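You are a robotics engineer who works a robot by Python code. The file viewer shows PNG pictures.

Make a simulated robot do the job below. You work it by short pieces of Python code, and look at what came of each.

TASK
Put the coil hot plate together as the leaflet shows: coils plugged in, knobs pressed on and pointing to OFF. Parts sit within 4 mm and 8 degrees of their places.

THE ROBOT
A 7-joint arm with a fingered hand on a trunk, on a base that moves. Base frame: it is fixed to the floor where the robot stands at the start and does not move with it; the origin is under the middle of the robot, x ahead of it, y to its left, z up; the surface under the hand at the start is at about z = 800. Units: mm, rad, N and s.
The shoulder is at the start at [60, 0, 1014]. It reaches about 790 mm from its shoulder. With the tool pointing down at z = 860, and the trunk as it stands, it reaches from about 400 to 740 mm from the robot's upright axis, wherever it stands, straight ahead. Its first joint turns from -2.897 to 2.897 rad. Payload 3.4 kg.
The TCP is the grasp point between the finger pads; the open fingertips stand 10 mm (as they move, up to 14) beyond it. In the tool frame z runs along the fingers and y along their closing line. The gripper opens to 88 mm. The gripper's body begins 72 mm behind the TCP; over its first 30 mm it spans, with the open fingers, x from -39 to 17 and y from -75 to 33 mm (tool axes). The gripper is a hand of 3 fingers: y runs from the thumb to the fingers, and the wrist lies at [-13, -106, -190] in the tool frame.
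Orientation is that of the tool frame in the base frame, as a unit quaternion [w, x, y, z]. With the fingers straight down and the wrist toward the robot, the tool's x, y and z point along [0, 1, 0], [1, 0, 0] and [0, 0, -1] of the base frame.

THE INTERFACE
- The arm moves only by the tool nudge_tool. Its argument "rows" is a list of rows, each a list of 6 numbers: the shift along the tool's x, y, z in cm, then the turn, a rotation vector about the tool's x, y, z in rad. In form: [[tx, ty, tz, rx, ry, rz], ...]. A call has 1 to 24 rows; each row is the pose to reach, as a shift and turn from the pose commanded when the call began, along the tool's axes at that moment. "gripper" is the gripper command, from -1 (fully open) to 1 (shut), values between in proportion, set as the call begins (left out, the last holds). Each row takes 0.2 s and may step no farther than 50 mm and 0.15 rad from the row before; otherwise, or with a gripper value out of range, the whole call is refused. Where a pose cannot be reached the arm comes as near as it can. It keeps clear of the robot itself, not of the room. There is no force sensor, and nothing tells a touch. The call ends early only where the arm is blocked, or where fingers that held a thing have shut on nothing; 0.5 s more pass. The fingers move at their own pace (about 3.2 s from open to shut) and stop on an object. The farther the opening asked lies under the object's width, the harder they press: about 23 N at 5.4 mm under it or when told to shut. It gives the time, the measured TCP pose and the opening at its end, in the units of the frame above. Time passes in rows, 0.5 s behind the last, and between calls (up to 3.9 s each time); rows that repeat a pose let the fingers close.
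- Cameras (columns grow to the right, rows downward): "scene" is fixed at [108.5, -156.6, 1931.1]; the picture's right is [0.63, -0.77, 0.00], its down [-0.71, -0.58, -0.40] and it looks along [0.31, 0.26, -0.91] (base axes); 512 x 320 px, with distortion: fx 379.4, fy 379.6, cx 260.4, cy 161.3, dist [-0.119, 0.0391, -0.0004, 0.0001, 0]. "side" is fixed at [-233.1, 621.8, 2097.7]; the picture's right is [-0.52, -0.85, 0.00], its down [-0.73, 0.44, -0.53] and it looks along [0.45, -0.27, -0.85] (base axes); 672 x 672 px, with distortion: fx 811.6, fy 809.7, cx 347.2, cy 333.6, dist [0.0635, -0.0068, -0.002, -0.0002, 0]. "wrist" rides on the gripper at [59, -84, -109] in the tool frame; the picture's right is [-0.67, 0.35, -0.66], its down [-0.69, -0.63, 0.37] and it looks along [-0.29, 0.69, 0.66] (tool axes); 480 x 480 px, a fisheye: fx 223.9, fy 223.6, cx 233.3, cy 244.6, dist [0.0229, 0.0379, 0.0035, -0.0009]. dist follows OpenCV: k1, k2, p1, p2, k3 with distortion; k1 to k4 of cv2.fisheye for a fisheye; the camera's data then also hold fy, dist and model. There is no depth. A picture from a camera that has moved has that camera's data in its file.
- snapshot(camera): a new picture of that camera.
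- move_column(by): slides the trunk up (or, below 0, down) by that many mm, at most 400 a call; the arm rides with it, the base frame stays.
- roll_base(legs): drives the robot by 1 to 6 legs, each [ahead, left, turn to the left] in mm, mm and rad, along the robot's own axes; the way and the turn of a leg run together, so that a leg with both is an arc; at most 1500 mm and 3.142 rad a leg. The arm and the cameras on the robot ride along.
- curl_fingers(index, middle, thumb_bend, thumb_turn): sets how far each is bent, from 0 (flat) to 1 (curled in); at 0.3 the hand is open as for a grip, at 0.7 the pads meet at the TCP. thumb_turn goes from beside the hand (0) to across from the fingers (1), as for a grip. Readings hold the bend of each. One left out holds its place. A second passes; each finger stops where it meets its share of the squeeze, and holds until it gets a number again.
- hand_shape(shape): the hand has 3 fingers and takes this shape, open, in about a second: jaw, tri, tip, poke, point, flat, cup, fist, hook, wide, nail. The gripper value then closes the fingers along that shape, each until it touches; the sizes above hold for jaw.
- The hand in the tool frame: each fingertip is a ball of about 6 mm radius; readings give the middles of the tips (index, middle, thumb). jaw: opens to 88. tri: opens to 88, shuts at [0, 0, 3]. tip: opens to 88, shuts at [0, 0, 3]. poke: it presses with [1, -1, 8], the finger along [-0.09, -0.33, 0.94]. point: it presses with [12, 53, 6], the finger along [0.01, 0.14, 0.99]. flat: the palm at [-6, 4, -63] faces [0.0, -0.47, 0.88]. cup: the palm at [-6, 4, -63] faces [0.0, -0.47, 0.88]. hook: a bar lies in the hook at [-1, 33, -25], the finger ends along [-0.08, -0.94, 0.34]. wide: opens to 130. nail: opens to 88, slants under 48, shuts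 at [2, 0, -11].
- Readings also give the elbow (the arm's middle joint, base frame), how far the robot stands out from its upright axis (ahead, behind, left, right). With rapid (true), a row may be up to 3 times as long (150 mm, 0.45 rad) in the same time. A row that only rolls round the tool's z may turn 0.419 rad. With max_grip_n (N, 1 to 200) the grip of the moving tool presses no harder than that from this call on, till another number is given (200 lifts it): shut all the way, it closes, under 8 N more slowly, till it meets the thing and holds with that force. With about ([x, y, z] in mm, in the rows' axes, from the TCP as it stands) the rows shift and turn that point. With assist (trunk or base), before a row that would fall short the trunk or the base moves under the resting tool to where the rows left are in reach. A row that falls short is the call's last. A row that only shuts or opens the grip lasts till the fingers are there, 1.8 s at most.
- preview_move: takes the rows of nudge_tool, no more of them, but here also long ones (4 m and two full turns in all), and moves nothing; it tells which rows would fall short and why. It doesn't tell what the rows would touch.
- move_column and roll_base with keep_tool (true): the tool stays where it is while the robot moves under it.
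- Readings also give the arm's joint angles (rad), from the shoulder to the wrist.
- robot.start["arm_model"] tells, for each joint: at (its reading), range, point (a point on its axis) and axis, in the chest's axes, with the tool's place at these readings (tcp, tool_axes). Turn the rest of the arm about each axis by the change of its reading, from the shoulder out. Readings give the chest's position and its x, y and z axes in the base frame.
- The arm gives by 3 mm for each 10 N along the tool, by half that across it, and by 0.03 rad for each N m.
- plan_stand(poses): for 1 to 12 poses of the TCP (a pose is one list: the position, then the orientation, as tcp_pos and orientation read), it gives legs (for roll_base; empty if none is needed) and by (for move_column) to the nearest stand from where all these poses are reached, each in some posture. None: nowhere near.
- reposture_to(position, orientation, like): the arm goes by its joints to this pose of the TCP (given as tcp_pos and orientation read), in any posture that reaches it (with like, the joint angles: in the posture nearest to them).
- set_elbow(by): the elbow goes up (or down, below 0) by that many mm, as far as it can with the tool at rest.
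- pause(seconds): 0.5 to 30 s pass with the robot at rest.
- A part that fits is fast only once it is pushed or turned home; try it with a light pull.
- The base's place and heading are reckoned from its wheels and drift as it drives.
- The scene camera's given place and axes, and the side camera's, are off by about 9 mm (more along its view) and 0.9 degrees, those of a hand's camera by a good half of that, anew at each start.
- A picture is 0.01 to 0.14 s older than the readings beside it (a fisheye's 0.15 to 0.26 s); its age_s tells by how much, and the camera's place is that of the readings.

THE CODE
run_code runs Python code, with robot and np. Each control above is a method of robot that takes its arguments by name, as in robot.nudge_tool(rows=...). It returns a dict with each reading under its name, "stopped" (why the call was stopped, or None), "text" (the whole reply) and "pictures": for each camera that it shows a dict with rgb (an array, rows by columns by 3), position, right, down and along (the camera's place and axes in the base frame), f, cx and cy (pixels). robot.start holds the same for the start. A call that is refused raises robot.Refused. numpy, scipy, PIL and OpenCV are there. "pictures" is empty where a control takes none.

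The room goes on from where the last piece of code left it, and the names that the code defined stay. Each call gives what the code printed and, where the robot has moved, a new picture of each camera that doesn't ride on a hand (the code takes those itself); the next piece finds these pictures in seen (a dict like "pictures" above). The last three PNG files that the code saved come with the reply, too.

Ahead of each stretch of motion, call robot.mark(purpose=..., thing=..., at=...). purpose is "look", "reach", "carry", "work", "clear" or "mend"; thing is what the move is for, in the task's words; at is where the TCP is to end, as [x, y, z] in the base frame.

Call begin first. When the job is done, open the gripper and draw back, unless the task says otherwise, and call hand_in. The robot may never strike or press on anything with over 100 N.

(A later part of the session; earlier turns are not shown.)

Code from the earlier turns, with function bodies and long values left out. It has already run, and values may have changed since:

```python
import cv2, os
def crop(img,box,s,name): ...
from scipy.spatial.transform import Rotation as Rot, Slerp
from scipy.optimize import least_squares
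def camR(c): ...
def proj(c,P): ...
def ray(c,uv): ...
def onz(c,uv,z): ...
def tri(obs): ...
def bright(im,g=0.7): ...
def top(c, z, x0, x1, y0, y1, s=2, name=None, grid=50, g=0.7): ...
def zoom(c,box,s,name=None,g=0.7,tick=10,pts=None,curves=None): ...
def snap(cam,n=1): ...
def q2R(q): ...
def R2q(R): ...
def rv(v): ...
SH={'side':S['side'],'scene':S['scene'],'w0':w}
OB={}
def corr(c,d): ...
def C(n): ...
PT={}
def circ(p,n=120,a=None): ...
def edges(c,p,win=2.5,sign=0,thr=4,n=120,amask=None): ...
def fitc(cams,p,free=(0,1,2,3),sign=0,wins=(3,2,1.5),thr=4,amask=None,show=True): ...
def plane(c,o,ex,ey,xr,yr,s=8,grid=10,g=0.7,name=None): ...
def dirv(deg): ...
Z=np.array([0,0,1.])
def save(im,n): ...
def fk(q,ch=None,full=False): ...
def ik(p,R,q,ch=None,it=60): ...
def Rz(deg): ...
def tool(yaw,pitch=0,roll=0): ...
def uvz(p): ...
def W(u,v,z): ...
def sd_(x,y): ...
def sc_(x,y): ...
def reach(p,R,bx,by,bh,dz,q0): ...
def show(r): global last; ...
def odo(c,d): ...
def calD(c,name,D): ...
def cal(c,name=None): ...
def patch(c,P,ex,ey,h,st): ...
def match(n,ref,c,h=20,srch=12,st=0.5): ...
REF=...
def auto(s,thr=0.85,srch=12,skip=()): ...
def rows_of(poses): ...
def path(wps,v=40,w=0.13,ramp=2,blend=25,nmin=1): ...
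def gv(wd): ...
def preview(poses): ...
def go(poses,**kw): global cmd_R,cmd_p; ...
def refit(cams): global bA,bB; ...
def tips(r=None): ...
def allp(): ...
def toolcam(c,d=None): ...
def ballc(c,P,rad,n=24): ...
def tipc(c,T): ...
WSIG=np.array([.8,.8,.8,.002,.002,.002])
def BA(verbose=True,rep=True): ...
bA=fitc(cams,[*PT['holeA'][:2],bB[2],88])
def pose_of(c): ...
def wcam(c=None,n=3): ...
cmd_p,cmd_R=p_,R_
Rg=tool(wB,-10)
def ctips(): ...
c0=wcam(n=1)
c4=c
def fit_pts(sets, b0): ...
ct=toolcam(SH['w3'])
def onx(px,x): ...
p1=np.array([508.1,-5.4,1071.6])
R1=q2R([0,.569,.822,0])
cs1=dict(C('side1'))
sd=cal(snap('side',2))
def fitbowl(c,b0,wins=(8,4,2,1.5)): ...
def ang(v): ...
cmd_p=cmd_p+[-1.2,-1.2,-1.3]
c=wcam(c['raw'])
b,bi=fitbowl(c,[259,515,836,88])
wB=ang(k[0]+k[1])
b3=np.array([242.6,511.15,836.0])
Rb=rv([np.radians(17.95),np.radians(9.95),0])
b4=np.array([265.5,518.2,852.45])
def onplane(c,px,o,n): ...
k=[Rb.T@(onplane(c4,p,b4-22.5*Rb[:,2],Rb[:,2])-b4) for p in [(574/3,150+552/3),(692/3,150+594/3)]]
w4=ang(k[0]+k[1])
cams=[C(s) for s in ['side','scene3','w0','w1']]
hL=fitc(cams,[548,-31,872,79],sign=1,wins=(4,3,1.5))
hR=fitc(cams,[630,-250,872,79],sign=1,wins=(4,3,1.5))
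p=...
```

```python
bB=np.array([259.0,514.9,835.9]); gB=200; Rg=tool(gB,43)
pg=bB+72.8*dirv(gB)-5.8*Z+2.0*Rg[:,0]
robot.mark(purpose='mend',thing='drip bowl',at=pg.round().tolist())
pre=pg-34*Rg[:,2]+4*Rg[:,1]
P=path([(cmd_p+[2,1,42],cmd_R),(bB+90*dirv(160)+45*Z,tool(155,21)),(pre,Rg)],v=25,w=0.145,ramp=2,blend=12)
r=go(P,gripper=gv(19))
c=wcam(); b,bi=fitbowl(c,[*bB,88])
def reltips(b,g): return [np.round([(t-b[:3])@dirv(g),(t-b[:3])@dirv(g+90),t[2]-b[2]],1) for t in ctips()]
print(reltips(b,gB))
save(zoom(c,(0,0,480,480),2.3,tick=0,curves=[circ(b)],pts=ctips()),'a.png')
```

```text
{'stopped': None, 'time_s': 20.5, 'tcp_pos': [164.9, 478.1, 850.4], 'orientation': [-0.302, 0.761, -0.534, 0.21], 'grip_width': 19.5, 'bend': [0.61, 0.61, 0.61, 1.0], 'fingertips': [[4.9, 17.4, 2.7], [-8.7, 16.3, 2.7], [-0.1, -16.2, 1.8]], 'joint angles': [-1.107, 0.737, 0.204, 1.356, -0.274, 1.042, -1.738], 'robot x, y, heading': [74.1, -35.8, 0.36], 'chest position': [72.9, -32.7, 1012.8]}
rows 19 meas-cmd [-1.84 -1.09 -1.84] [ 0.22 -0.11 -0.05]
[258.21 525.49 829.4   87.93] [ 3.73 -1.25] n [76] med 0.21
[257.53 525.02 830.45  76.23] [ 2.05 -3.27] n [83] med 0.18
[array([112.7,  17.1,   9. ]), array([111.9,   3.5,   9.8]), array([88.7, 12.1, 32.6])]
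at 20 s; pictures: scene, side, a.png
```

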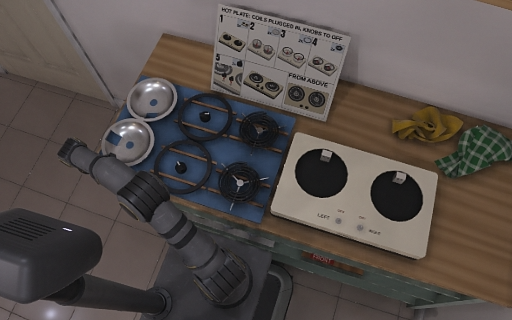

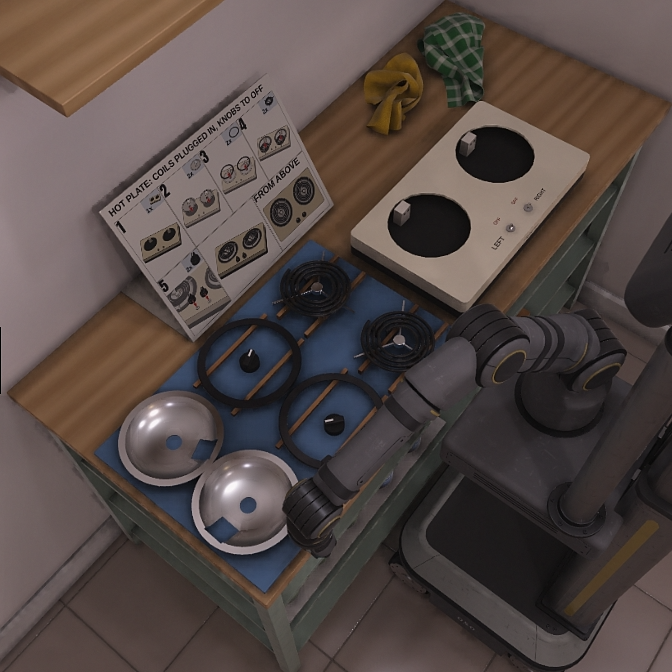

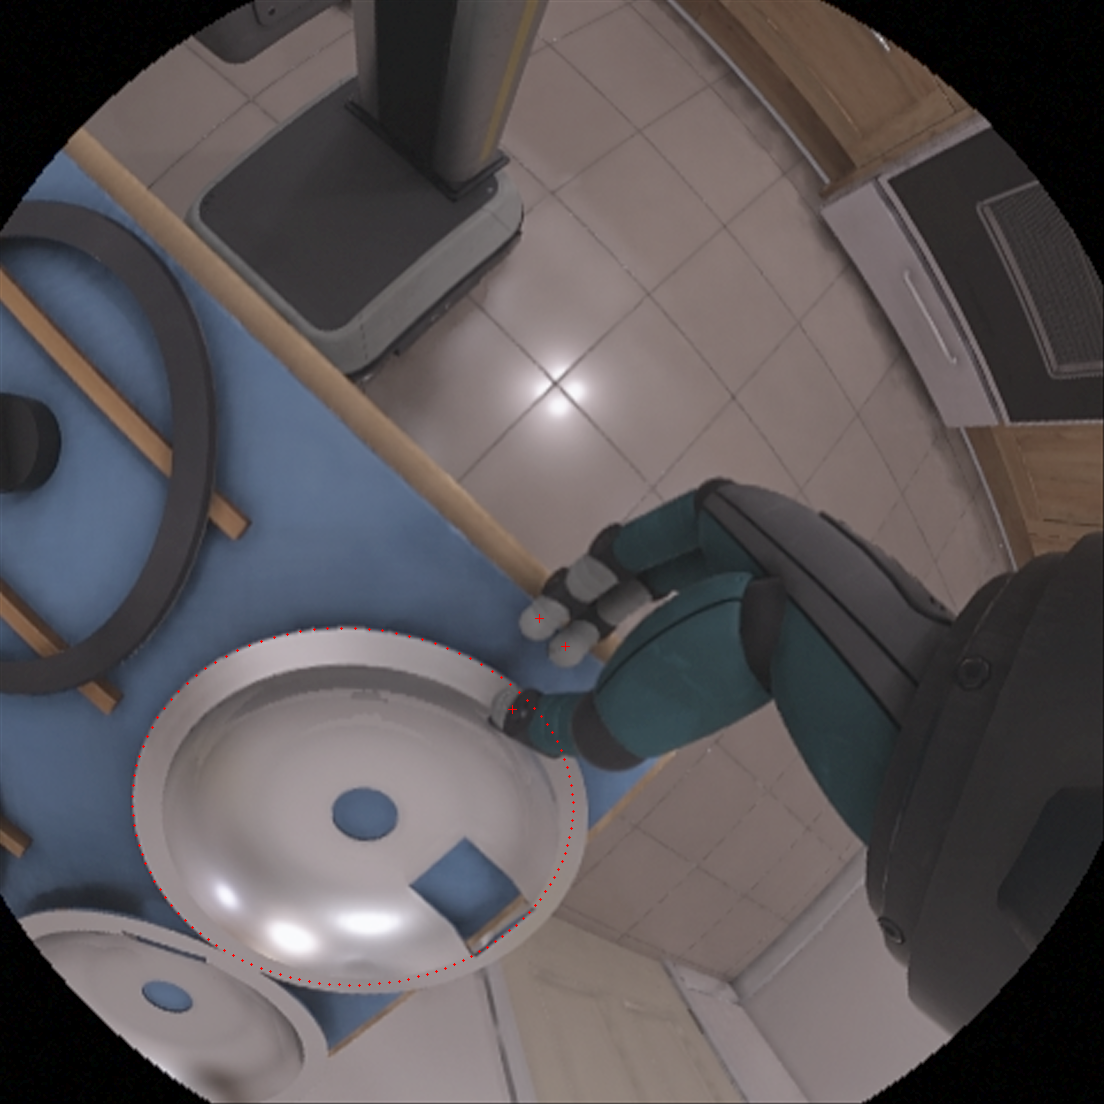

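```python
sd=cal(seen['side']);sc=cal(seen['scene'])
h0,e=tri([(sd,(248.5,505.5)),(c,(365/2.3,813/2.3))]); print(h0,e)
b,bi=fitbowl(c,[h0[0],h0[1],836,88],wins=(6,3,2,1.5)); bs,_=fitbowl([sd,sc],b,wins=(3,2,1.5)); fitbowl([sd,sc],bA,wins=(3,2,1.5))
print(reltips(b,gB))
k=[onz(c,(411/2.3,886/2.3),b[2]-22.5)-b[:3],onz(c,(465/2.3,838/2.3),b[2]-22.5)-b[:3]]; print(k); wB=ang(k[0]+k[1]); print(wB)
save(zoom(c,(0,200,300,480),4,tick=0,curves=[circ(b),circ(bi)],pts=ctips()),'a.png')
save(zoom(c,(0,70,130,330),4,tick=0,g=0.5),'b.png'); cRingN=c
```

```text
[253.73 522.75 814.67] [array([-0.1, -0.3]), array([ 0.5, -0.3])]
[255.45 524.67 836.67  87.93] [0.76 0.03] n [109] med 0.10
[255.61 524.54 837.09  76.23] [0.44 0.09] n [105] med 0.10
[255.78 523.15 836.21  87.93] [-0.01  0.16] n [106, 106] med 0.10
[255.71 523.24 836.85  76.23] [-0.14  0.  ] n [110, 107] med 0.16
[421.93 578.26 835.88  87.93] [-0.06  0.05] n [115, 116] med 0.10
[421.85 578.23 836.05  76.23] [-0.29  0.04] n [113, 106] med 0.12
[array([109.8,  17.3,   1.7]), array([109. ,   3.7,   2.5]), array([85.8, 12.3, 25.3])]
[array([  3.54,  43.91, -22.5 ]), array([-30.62,  31.18, -22.5 ])]
109.83493186907069
at 20 s; pictures: a.png, b.png
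```

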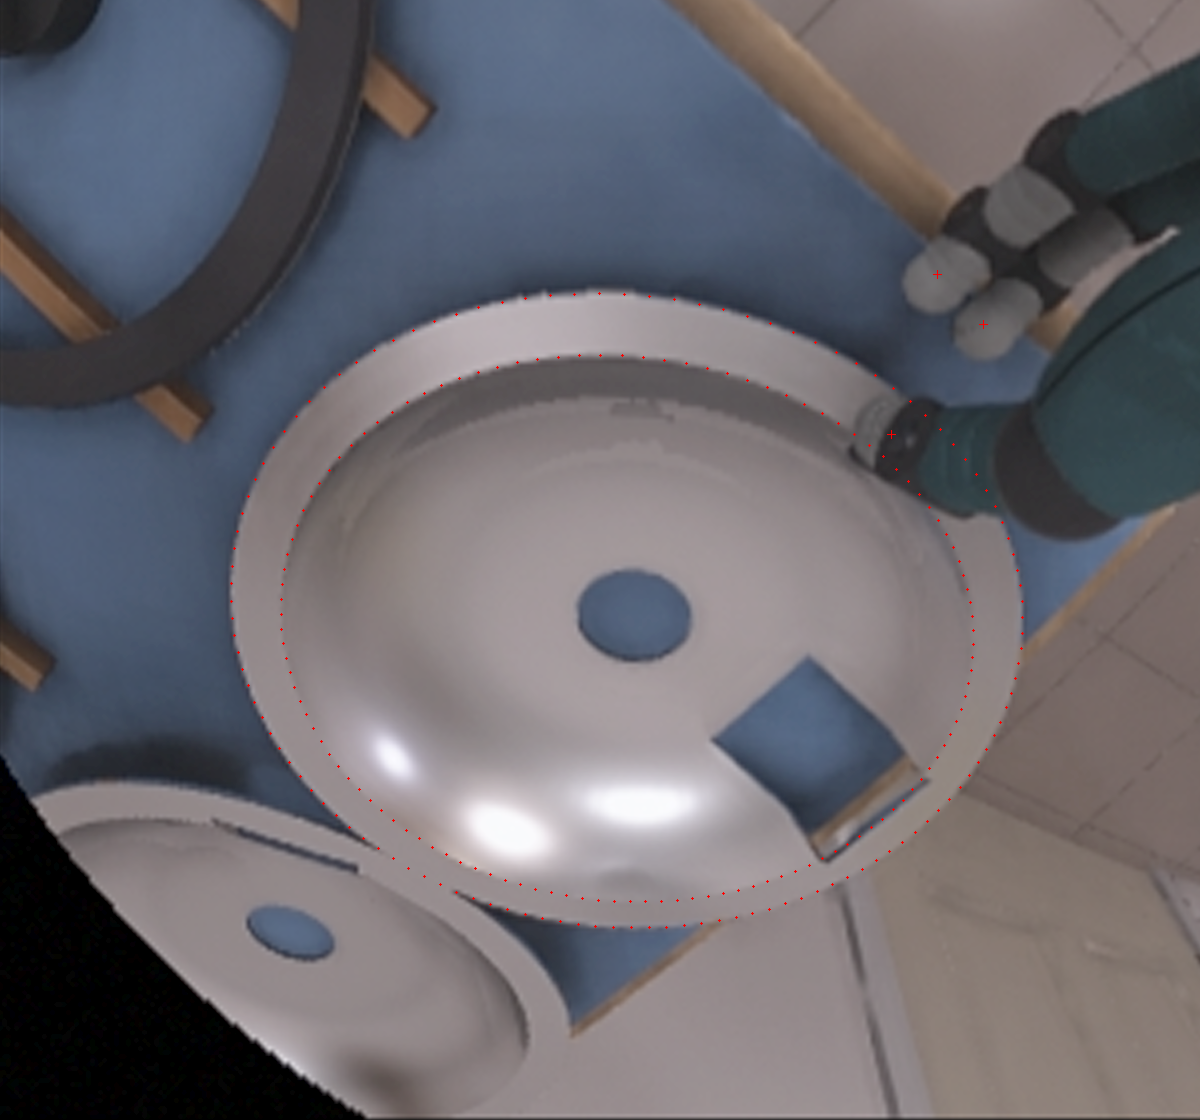

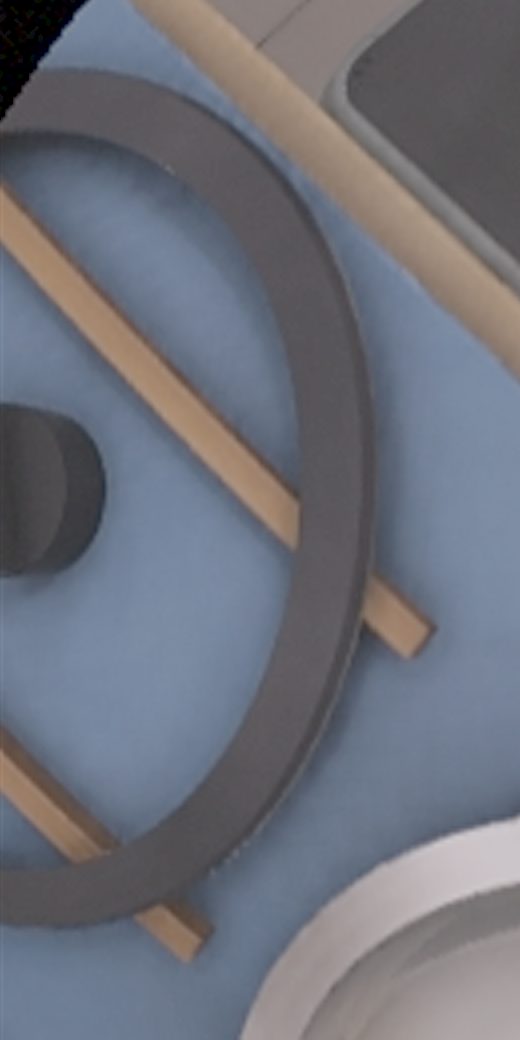

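```python
bB=np.array([255.5,524.6,836.2]); gB=206; Rg=tool(gB,43)
pg=bB+74.5*dirv(gB)-5.6*Z+2.0*Rg[:,0]
robot.mark(purpose='reach',thing='drip bowl',at=pg.round().tolist())
r=go(path([(pg-15*Rg[:,2]+2*Rg[:,1],Rg),(pg,Rg)],v=14,blend=6))
c=wcam(n=1); b,bi=fitbowl(c,[*bB,88],wins=(5,3,1.5)); T=reltips(b,gB); print(T)
assert abs(T[2][0]-61.5)<3.5 and abs(T[2][2]-4.1)<3
r=go([(pg,Rg)]*7,gripper=1,max_grip_n=15)
c0=wcam(n=1); b,bi=fitbowl(c0,b,wins=(12,8,4,2,1.5)); print(reltips(b,gB))
save(np.hstack([zoom(c,(0,200,300,480),2.6,tick=0),zoom(c0,(0,200,300,480),2.6,tick=0,curves=[circ(b)],pts=ctips())]),'a.png')
```

```text
{'stopped': None, 'time_s': 22.0, 'tcp_pos': [188.9, 490.9, 830.1], 'orientation': [-0.312, 0.788, -0.495, 0.194], 'grip_width': 19.5, 'bend': [0.61, 0.61, 0.61, 1.0], 'fingertips': [[4.9, 17.4, 2.7], [-8.7, 16.3, 2.7], [-0.1, -16.2, 1.8]], 'joint angles': [-1.051, 0.794, 0.218, 1.33, -0.295, 0.997, -1.874], 'robot x, y, heading': [74.1, -35.8, 0.36], 'chest position': [73.0, -32.7, 1012.8]}
rows 5 meas-cmd [-0.52  0.76 -0.5 ] [ 0.2 -0.  -0.2]
[255.7  523.75 833.79  87.93] [ 0.12 -0.02] n [106] med 0.10
[255.81 523.71 834.12  76.23] [-0.01 -0.14] n [95] med 0.10
[array([ 85.2,   6. , -17. ]), array([ 84.4,  -7.6, -16.3]), array([61.2,  1. ,  6.5])]
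{'stopped': None, 'time_s': 24.6, 'tcp_pos': [189.0, 491.0, 829.9], 'orientation': [-0.312, 0.788, -0.495, 0.194], 'grip_width': 1.2, 'bend': [0.71, 0.71, 0.67, 1.0], 'fingertips': [[4.9, 3.2, 3.7], [-7.6, 1.7, 2.3], [1.0, -7.7, 2.5]], 'joint angles': [-1.051, 0.796, 0.218, 1.33, -0.297, 0.997, -1.874], 'robot x, y, heading': [74.1, -35.8, 0.36], 'chest position': [73.0, -32.6, 1012.8]}
rows 7 meas-cmd [-0.42  0.86 -0.7 ] [ 0.2 -0.  -0.2]
[257.65 521.97 835.53  87.93] [-1.32 -0.35] n [111] med 0.10
[257.79 521.88 835.88  76.23] [-1.61 -0.44] n [96] med 0.12
[array([75.1,  3.6, -9.8]), array([75. , -8.9, -7.8]), array([67.9, -0.3, -1.5])]
at 25 s; pictures: scene, side, a.png
```

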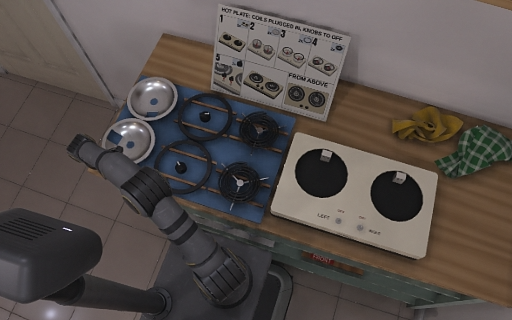

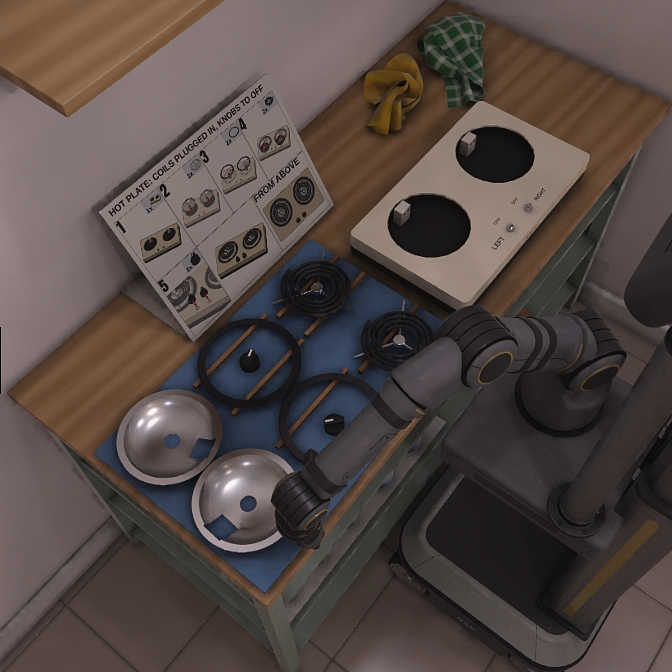

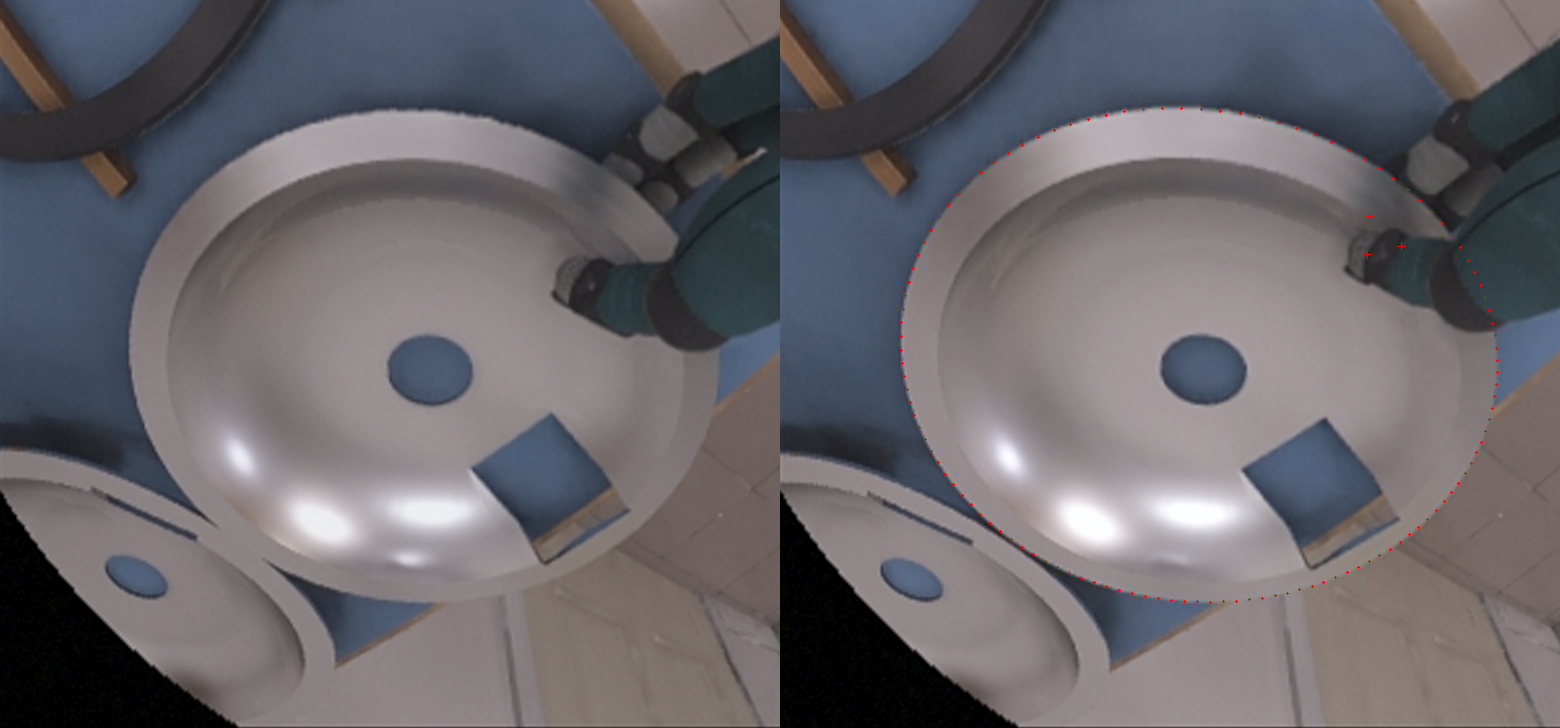

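```python
robot.mark(purpose='carry',thing='drip bowl',at=(hR[:3]+74*dirv(116)+12*Z).round().tolist())
r=go(path([(cmd_p+32*Z+6*dirv(gB),Rg)],v=12))
c=wcam(n=1); b,bi=fitbowl(c,b+[-5,-3,27,0,0,0],wins=(15,10,6,4,2,1.5)); print(reltips(b,gB))
save(zoom(c,(0,150,340,480),3,tick=0,curves=[circ(b)]),'a.png')
```

```text
{'stopped': None, 'time_s': 26.1, 'tcp_pos': [184.1, 487.3, 861.3], 'orientation': [-0.312, 0.788, -0.494, 0.192], 'grip_width': 1.2, 'bend': [0.71, 0.71, 0.67, 1.0], 'fingertips': [[4.9, 3.2, 3.7], [-7.6, 1.7, 2.3], [1.0, -7.7, 2.5]], 'joint angles': [-1.049, 0.731, 0.234, 1.333, -0.284, 1.058, -1.876], 'robot x, y, heading': [74.1, -35.8, 0.36], 'chest position': [73.0, -32.6, 1012.8]}
rows 6 meas-cmd [ 0.08 -0.21 -1.3 ] [ 0.29  0.14 -0.04]
[253.32 517.55 861.96  87.93] [-6.02 -0.79] n [108] med 0.10
[253.42 517.34 862.26  76.23] [-6.2  -0.78] n [100] med 0.11
[array([75.3,  1.5, -4.2]), array([ 75.1, -11. ,  -2.2]), array([68.1, -2.4,  4.1])]
at 26 s; pictures: scene, side, a.png
```

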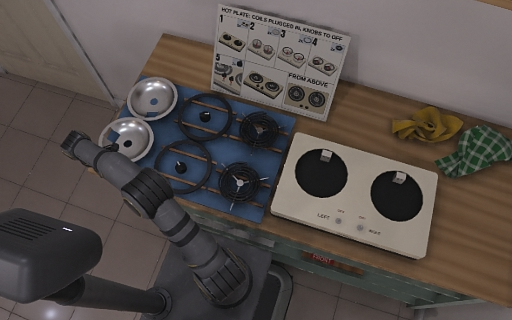

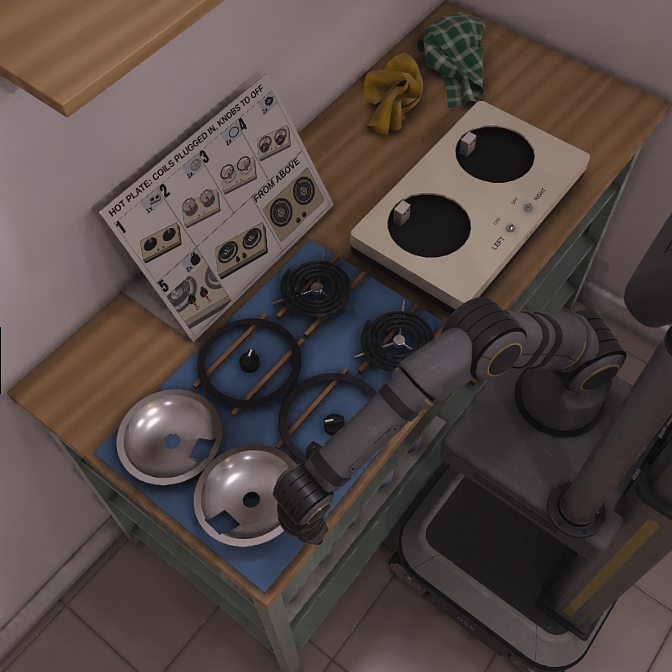

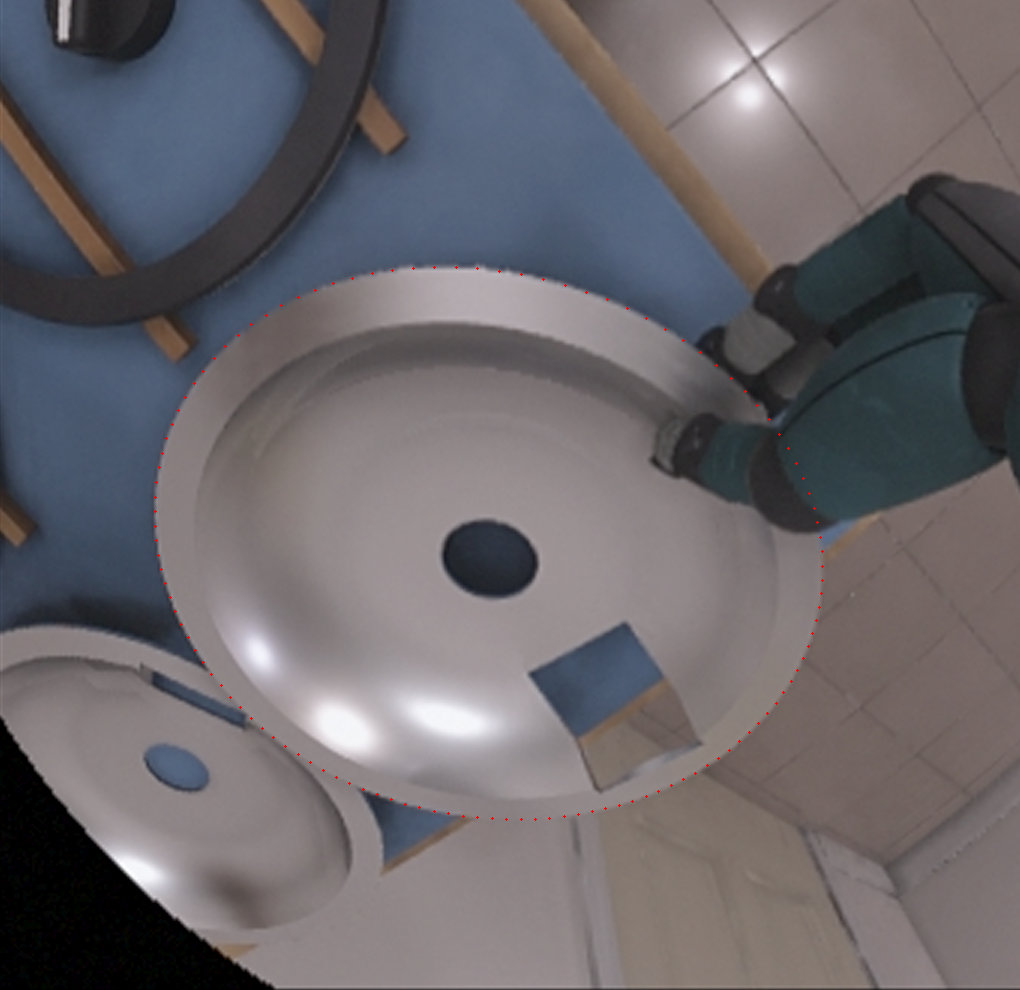

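```python
def Rof(b): return rv([b[5],-b[4],0])
def winang(c,b,w0):
    Rb=Rof(b); best=[]
    I=cv2.GaussianBlur(c['rgb'].astype(np.float32),(0,0),0.8)
    t=np.linspace(0.08,0.92,14)[:,None]
    segs=[((40,-18.6,-22.8),(40,18.6,-22.8),(1,0,0))]+[s for sg in(-1,1) for s in [((40,sg*18.6,-22.8),(65.5,sg*18.6,-13.3),(0,1,0)),((65.5,sg*18.6,-13.3),(74,sg*18.6,-.3),(0,1,0))]]
    ws=w0+np.arange(-8,8.01,0.2)
    for w_ in ws:
        M=Rb@Rz(w_); sc=0
        for a,e,n in segs:
            P=np.array(a)+t*(np.array(e)-np.array(a)); d=[]
            for s in(-1,1):
                uv=proj(c,b[:3]+(P+s*0.8*np.array(n))@M.T).astype(np.float32); d.append(cv2.remap(I,uv[None,:,0],uv[None,:,1],cv2.INTER_LINEAR)[0])
            sc+=np.linalg.norm(d[0]-d[1],axis=1).mean()
        best.append(sc)
    return ws[np.argmax(best)]
def hold(po,Ro):
    global G_p,G_R
    G_p=cmd_R.T@(po-cmd_p);G_R=cmd_R.T@Ro
def tcp_for(po,Ro):
    R=Ro@G_R.T; return po-R@G_p,R
def held(): return cmd_p+cmd_R@G_p,cmd_R@G_R
def as_b(po,Ro,rad=87.93):
    n=Ro[:,2]; a=np.cross(Z,n); a=a/max(np.linalg.norm(a),1e-9)*np.arccos(np.clip(n[2],-1,1)); b=np.array([*po,rad,-a[1],a[0]]); return b,ang((Rof(b).T@Ro)[:,0])
def rebowl(c,wins=(10,6,3,1.5)):
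    b0,w0=as_b(*held()); b,bi=fitbowl(c,b0,wins); b=(b+bi)/2;b[3]=87.93; w_=winang(c,b,w0); print('window',w_,'was',w0); hold(b[:3],Rof(b)@Rz(w_)); return b,w_
def tilt(g,deg): return rv(np.radians(deg)*dirv(g-90))   # side g is raised
wB=winang(c,b,110); print(wB); hold(b[:3],Rof(b)@Rz(wB))
HD=20.5; U=dirv(HD);V=dirv(HD+90); g2=gB+HD-wB
pe,Re=tcp_for(hR[:3]+55*Z,tilt(g2,6)@Rz(HD))
Rm=Rz(-35)@Rg
r=go(path([(cmd_p+[25,-25,55],Rz(-6)@Rg),(np.array([340,290,955.]),Rm)],v=40))
c=wcam(n=1); b,w_=rebowl(c)
assert np.degrees(np.hypot(b[4],b[5]))<11
pe,Re=tcp_for(hR[:3]+50*Z,tilt(g2,6)@Rz(HD))
r=go(path([(pe+[-25,45,30],Re),(pe,Re)],v=40))
c=wcam(n=2); b,w_=rebowl(c)
save(zoom(c,(0,0,480,480),2.4,tick=0,curves=[circ(b),circ(hR),circ(hL)],pts=allp()),'a.png')
```

```text
104.8
{'stopped': None, 'time_s': 28.5, 'tcp_pos': [337.8, 291.4, 952.2], 'orientation': [0.237, -0.602, 0.709, -0.28], 'grip_width': 1.0, 'bend': [0.71, 0.71, 0.67, 1.0], 'fingertips': [[4.9, 3.2, 3.7], [-7.6, 1.7, 2.3], [1.0, -7.7, 2.5]], 'joint angles': [-0.714, 0.127, 0.042, 1.895, -0.119, 1.089, -1.813], 'robot x, y, heading': [74.1, -35.8, 0.36], 'chest position': [73.2, -33.1, 1013.1]}
rows 10 meas-cmd [-2.2  1.4 -2.8] [-0.07 -0.04 -0.36]
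[413.74 273.28 954.63  87.93] [-5.36  2.79] n [107] med 0.11
[413.84 273.1  954.71  76.23] [-5.43  2.99] n [113] med 0.11
window 68.80000000000001 was 69.80000000000001
{'stopped': None, 'time_s': 33.0, 'tcp_pos': [589.2, -184.6, 917.0], 'orientation': [0.089, -0.268, 0.892, -0.353], 'grip_width': 0.6, 'bend': [0.7, 0.72, 0.67, 1.0], 'fingertips': [[4.9, 3.2, 3.7], [-9.5, 2.3, 2.2], [1.0, -7.7, 2.5]], 'joint angles': [0.232, 0.604, -0.545, 1.429, 0.236, 1.131, -2.566], 'robot x, y, heading': [74.1, -35.8, 0.36], 'chest position': [72.3, -35.0, 1014.4]}
rows 16 meas-cmd [-3.45  0.88 -5.31] [ 0.18 -0.07 -0.04]
[ 630.09 -250.95  918.84   87.93] [-0.77  8.59] n [104] med 0.11
[ 630.06 -251.23  919.27   76.23] [-0.81  9.01] n [96] med 0.18
window 21.100000000000048 was 20.50000000000004
at 33 s; pictures: scene, side, a.png
```

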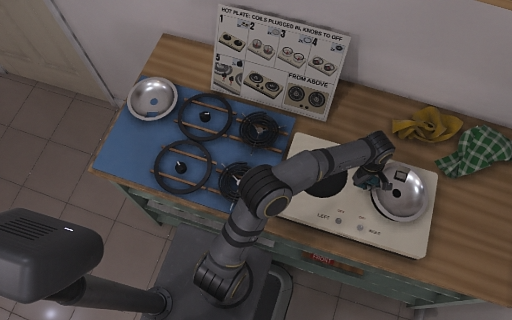

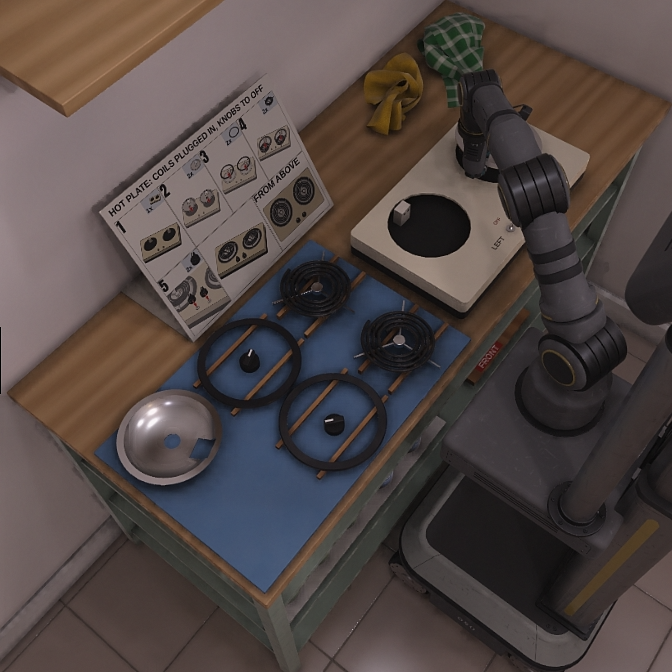

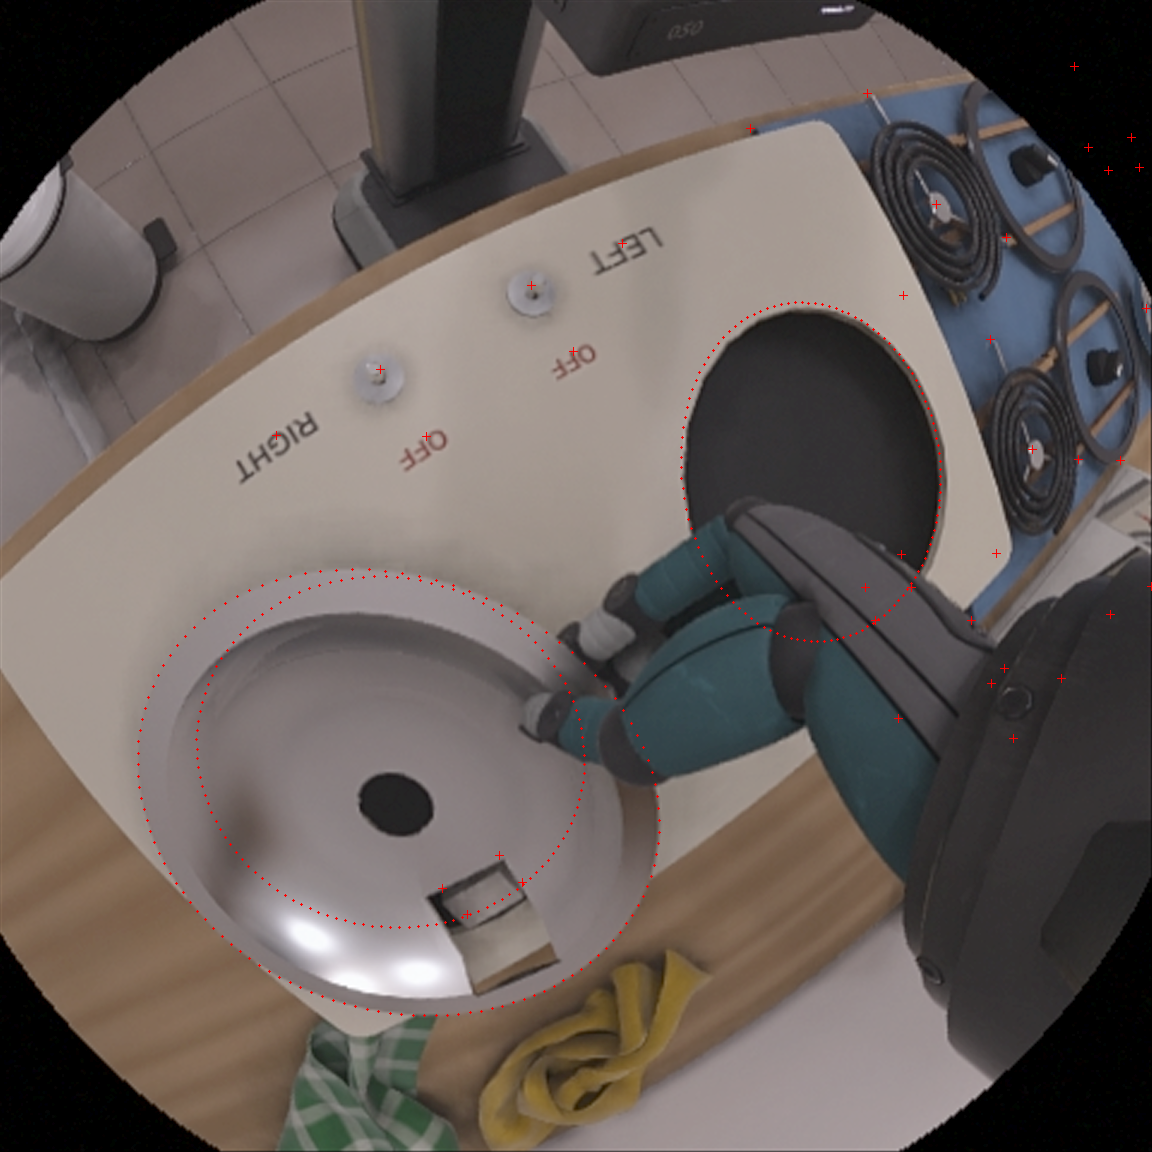

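```python
SH['w5']=c['raw']; SH.pop('w4',None)
for n in ['holeA','holeB']: REF.pop(n)
auto('w5',0.8,6,skip=[n for n in REF if n[0] in 'li'])
zoom(C('w5'),(160,340,250,425),10,'a.png',tick=10,pts=[PT[n] for n in ['sRFL','sRFR','sRBR','sRBL']])
zoom(C('w5'),(80,80,300,210),6,'b.png',tick=10,pts=allp())
zoom(C('w5'),(340,20,480,230),6,'c.png',tick=10,g=0.5,pts=allp());
```

```text
w5 {'hubF': 0.88, 'hubN': 0.8, 'tLEFT': 0.94, 'tOFFL': 0.93, 'tOFFR': 0.87}
at 33 s; pictures: a.png, b.png, c.png
```

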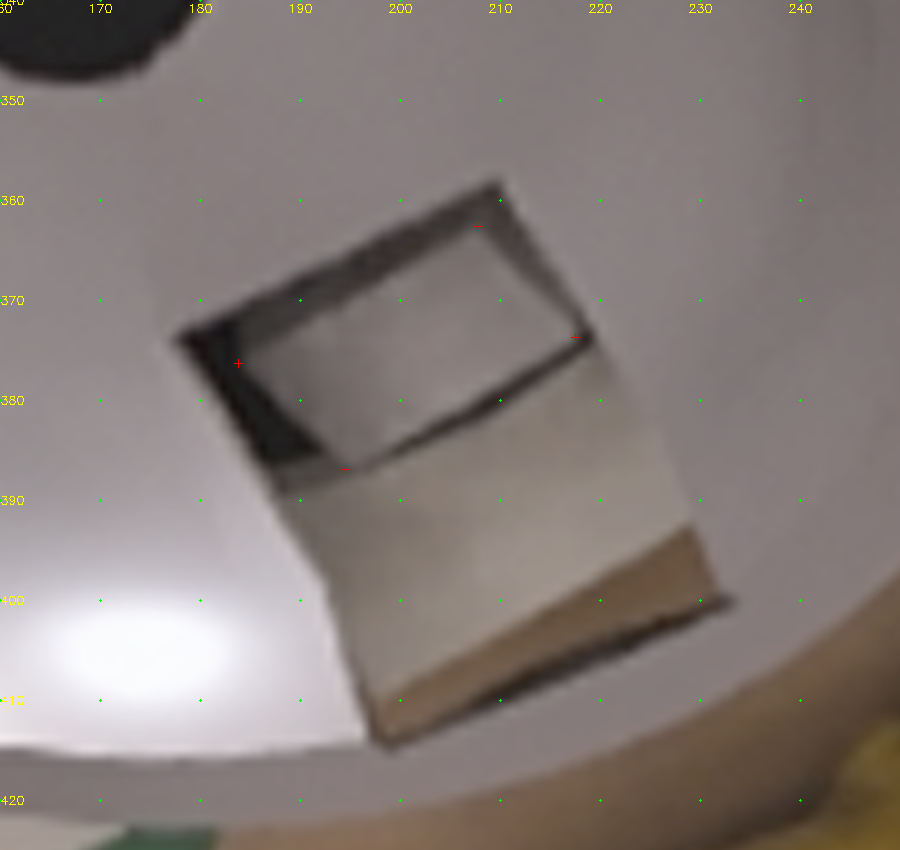

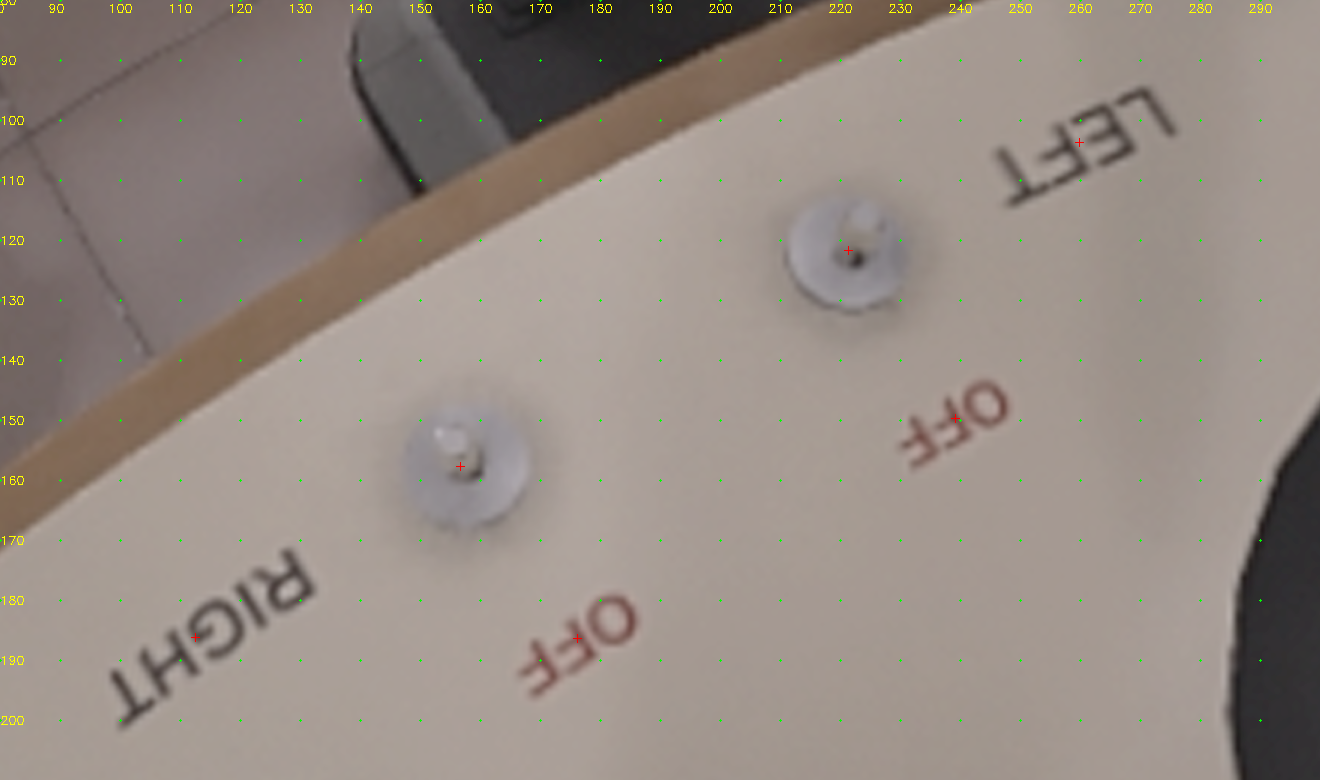

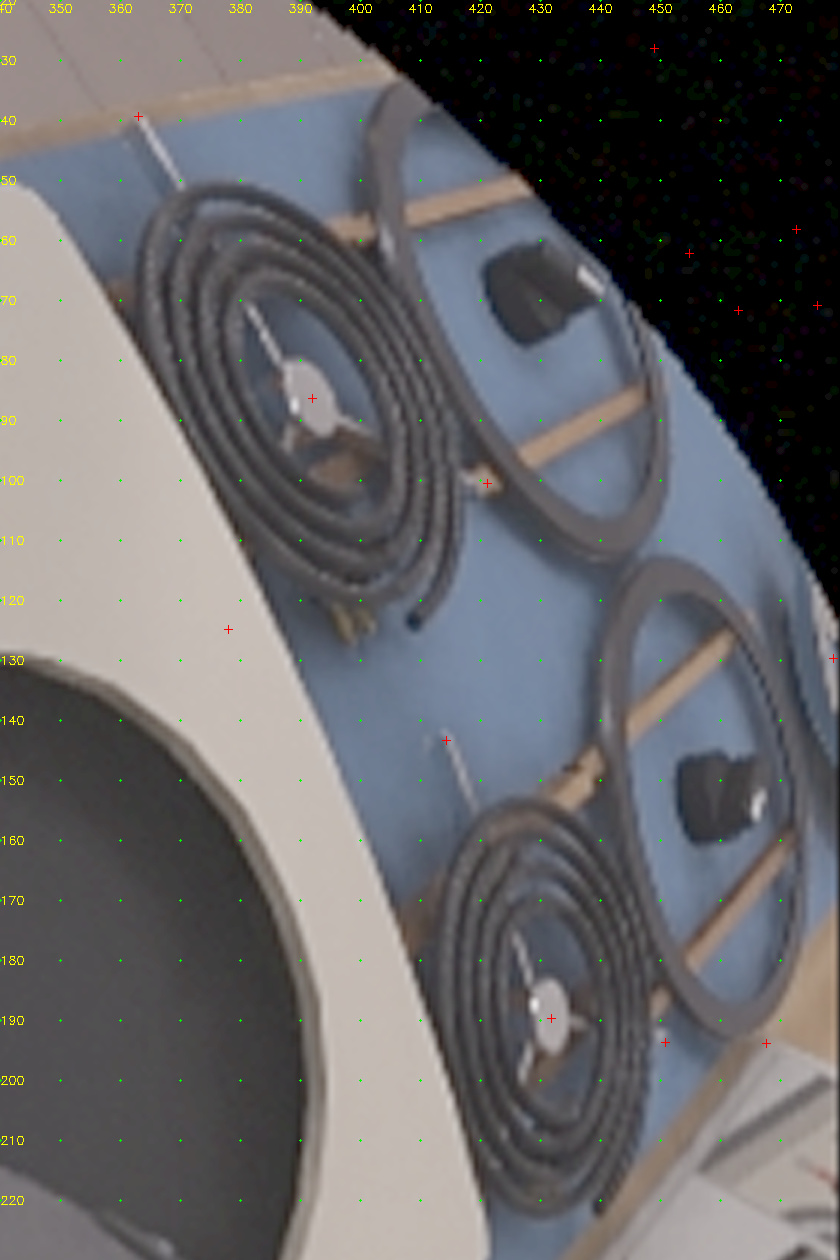

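```python
OB['w5'].update(shL=(221.3,122.3),shR=(157.8,157.8),sRFL=(207.5,362.3),sRFR=(183.3,375.8),sRBL=(218.2,373.3),sRBR=(194.8,387.8))
BA(['shL','shR','tLEFT','sRFL','sRFR','sRBL','sRBR','sLFL','sLFR','sLBL','sLBR'])
cams=[C(s) for s in ['side','scene3','w0','w1','w5']]
hL=fitc(cams,hL,sign=1,wins=(2,1.5)); hR=fitc(cams[:4],hR,sign=1,wins=(2,1.5)); print(ang(hL-hR)-90)
print(uvz(hL[:3]),uvz(hR[:3]),[uvz(PT[n]) for n in ['sLFL','sLFR','sLBL','sLBR','sRFL','sRFR','sRBL','sRBR']])
def sync(cc):
    global cmd_p,cmd_R
    p_,R_=pose_of(cc); print('sync',p_-cmd_p,np.degrees(Rot.from_matrix(R_@cmd_R.T).as_rotvec())); cmd_p,cmd_R=p_,R_
sync(C('w5'))
ZP=PT['tLEFT'][2]
po,Ro=held(); print([Ro.T@(t-po) for t in ctips()]); g2=ang(cmd_p-po); print(g2,ang(cmd_R[:,1]),ZP)
```

```text
side 40 rms 0.23 {}; scene 36 rms 0.22 {}; w0 29 rms 0.18 {}; w1 22 rms 0.11 {}; side1 29 rms 0.13 {}; scene1 24 rms 0.10 {}; w2 12 rms 0.12 {}; side2 3 rms 0.26 {}; w3 6 rms 0.08 {}; w5 11 rms 0.17 {}; tips [ 0.22  0.22 -0.57 -0.22  0.37 -0.13 -0.19  0.15  0.23 -0.26 -0.08  0.17]
side [-0.79 -1.44  7.31] [-0.03  0.17 -0.14] [3.16 2.6  2.45]
scene [ 1.65 -1.41  2.35] [ 0.72  0.09 -0.24] [2.46 3.04 1.59]
he [-1.65 -3.53 -6.66] [-0.12  0.3  -0.13] [0.31 0.38 0.55]
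odo [ 0.64  1.68 -0.  ] [-0.   -0.   -0.31] [1.1  1.49 1.  ]
w0 [ 0.1  -0.17  0.2 ] [0.   0.05 0.02] [0.67 0.7  0.7 ]
w1 [ 0.71  5.11 -0.72] [ 0.76 -0.19 -0.66] [1.14 1.43 0.71]
w2 [-0.34 -0.32 -0.42] [-0.02  0.01 -0.04] [0.6  0.62 0.54]
w3 [-0.78  0.29 -0.17] [ 0.04  0.01 -0.02] [0.72 0.67 0.67]
w5 [-0.04  0.11 -0.38] [-0.02 -0.02 -0.03] [0.7  0.71 0.61]
shR [ 479.08 -217.42  873.44] [0.81 0.78 1.01]
shL [ 456.43 -157.57  873.31] [0.77 0.72 0.98]
sLFL [593.32   0.49 877.3 ] [1.05 0.76 1.07]
sLFR [603.54 -26.95 877.46] [1.09 0.81 1.08]
sLBR [621.6  -21.45 877.43] [1.1  0.81 1.08]
sLBL [611.46   6.07 877.26] [1.07 0.77 1.07]
sRFL [ 674.66 -218.33  877.27] [1.15 0.89 1.08]
sRFR [ 684.33 -246.15  877.3 ] [1.2  0.96 1.08]
sRBR [ 703.5  -239.68  877.39] [1.27 0.96 1.08]
sRBL [ 692.38 -211.62  877.35] [1.19 0.89 1.08]
tLEFT [ 441.2  -117.45  873.14] [0.74 0.7  0.95]
[547.5  -33.21 872.33  79.32] [] n [112, 120, 118, 101, 79] med 0.20
[ 629.51 -251.42  871.65   79.33] [] n [107, 120, 67, 101] med 0.17
20.59925032803943
[ 501.19 -222.85  872.33] [ 501.6  -455.95  871.65] [array([ 555.92, -207.33,  877.3 ]), array([ 555.88, -236.6 ,  877.46]), array([ 574.86, -208.45,  877.26]), array([ 574.73, -237.78,  877.43]), array([ 555.47, -440.77,  877.27]), array([ 554.79, -470.22,  877.3 ]), array([ 574.42, -440.69,  877.35]), array([ 575.01, -470.88,  877.39])]
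sync [-4.45  1.56 -3.93] [ 0.1  -0.02  0.03]
[array([-16.5 ,  72.52, -11.61]), array([ -2.39,  75.91, -11.47]), array([-10.6 ,  67.59,  -2.88])]
119.73307010794595 124.5227159199096 873.1447795561979
at 33 s; pictures: none, as the robot has not moved
```

```python
HD=20.6;U=dirv(HD);V=dirv(HD+90);ZP=873.0
WL=np.array([547.5,-33.2,ZP]);WR=np.array([629.4,-251.3,ZP])
Ro=tilt(g2,5.5)@Rz(HD)
pe,Re=tcp_for(WR+11.8*Z+1.2*dirv(g2),Ro)
robot.mark(purpose='carry',thing='drip bowl',at=pe.round().tolist())
r=go(path([(pe+20*Z,Re),(pe,Re)],v=9,w=0.05,blend=6))
def loc(cr,names,srch=6,thr=0.8,extra={}):
    c=cal(cr); obs=dict(extra)
    for n in names:
        ref,h=REF[n]; o,s_=match(n,ref,c,h,srch)
        if s_>thr: obs[n]=o
    if not obs: print('no landmarks'); return c
    P=np.array([PT[n] for n in obs]);O=np.array(list(obs.values()))
    sol=least_squares(lambda d:np.concatenate([((proj(corr(c,d),P)-O)/0.3).ravel(),d/WSIG]),np.zeros(6),loss='soft_l1',f_scale=2,x_scale=WSIG)
    print('loc',list(obs),sol.x[:3],np.degrees(sol.x[3:]),'res',np.abs(sol.fun[:-6]*0.3).max().round(2)); return corr(c,sol.x)
for n in ['tLEFT','tOFFL','tOFFR']: REF[n]=('w5',REF[n][1])
OB['w5']['tR2']=(112.5,186.2);PT['tR2']=onz(C('w5'),(112.5,186.2),PT['tLEFT'][2]);REF['tR2']=('w5',20)
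LM=['tLEFT','tOFFL','tOFFR','tR2','lcL','lcR','l1','l2','l3','l4','l5','l6','l7','l8','iring','icoil']
def look(names=LM,n=2,**kw):
    cr=snap('wrist',n); sync(loc(cr,names,**kw)); return wcam(cr)
c=look(); b,w_=rebowl(c); print(uvz(b[:3]-WR),[t[2]-ZP for t in ctips()])
save(zoom(c,(0,150,340,480),3,tick=0,curves=[circ([*WR,79.4])],pts=allp()),'a.png')
```

```text
{'stopped': None, 'time_s': 34.8, 'tcp_pos': [594.0, -185.2, 885.2], 'orientation': [0.061, -0.276, 0.881, -0.38], 'grip_width': 0.9, 'bend': [0.7, 0.72, 0.67, 1.0], 'fingertips': [[4.9, 3.2, 3.7], [-7.4, 1.8, 2.8], [0.1, -7.6, 2.2]], 'joint angles': [0.202, 0.696, -0.545, 1.419, 0.194, 1.075, -2.501], 'robot x, y, heading': [74.1, -35.8, 0.36], 'chest position': [72.4, -35.0, 1014.4]}
rows 7 meas-cmd [ 2.2  -0.87  0.48] [0.07 0.18 0.02]
loc ['tLEFT', 'tOFFL', 'tOFFR', 'tR2'] [ 1.34 -0.66 -1.87] [-0.08 -0.06 -0.  ] res 0.15
sync [1.34 0.69 1.52] [ 0.1   0.19 -0.13]
[ 630.67 -249.09  887.37   87.93] [-4.07  2.68] n [109] med 0.11
[ 630.72 -249.4   887.81   76.23] [-4.14  3.14] n [94] med 0.13
window 21.068472365307606 was 20.468472365307598
[ 1.93  1.47 14.59] [np.float64(8.884046396670442), np.float64(9.24659434525097), np.float64(17.038377795000088)]
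at 35 s; pictures: scene, side, a.png
```

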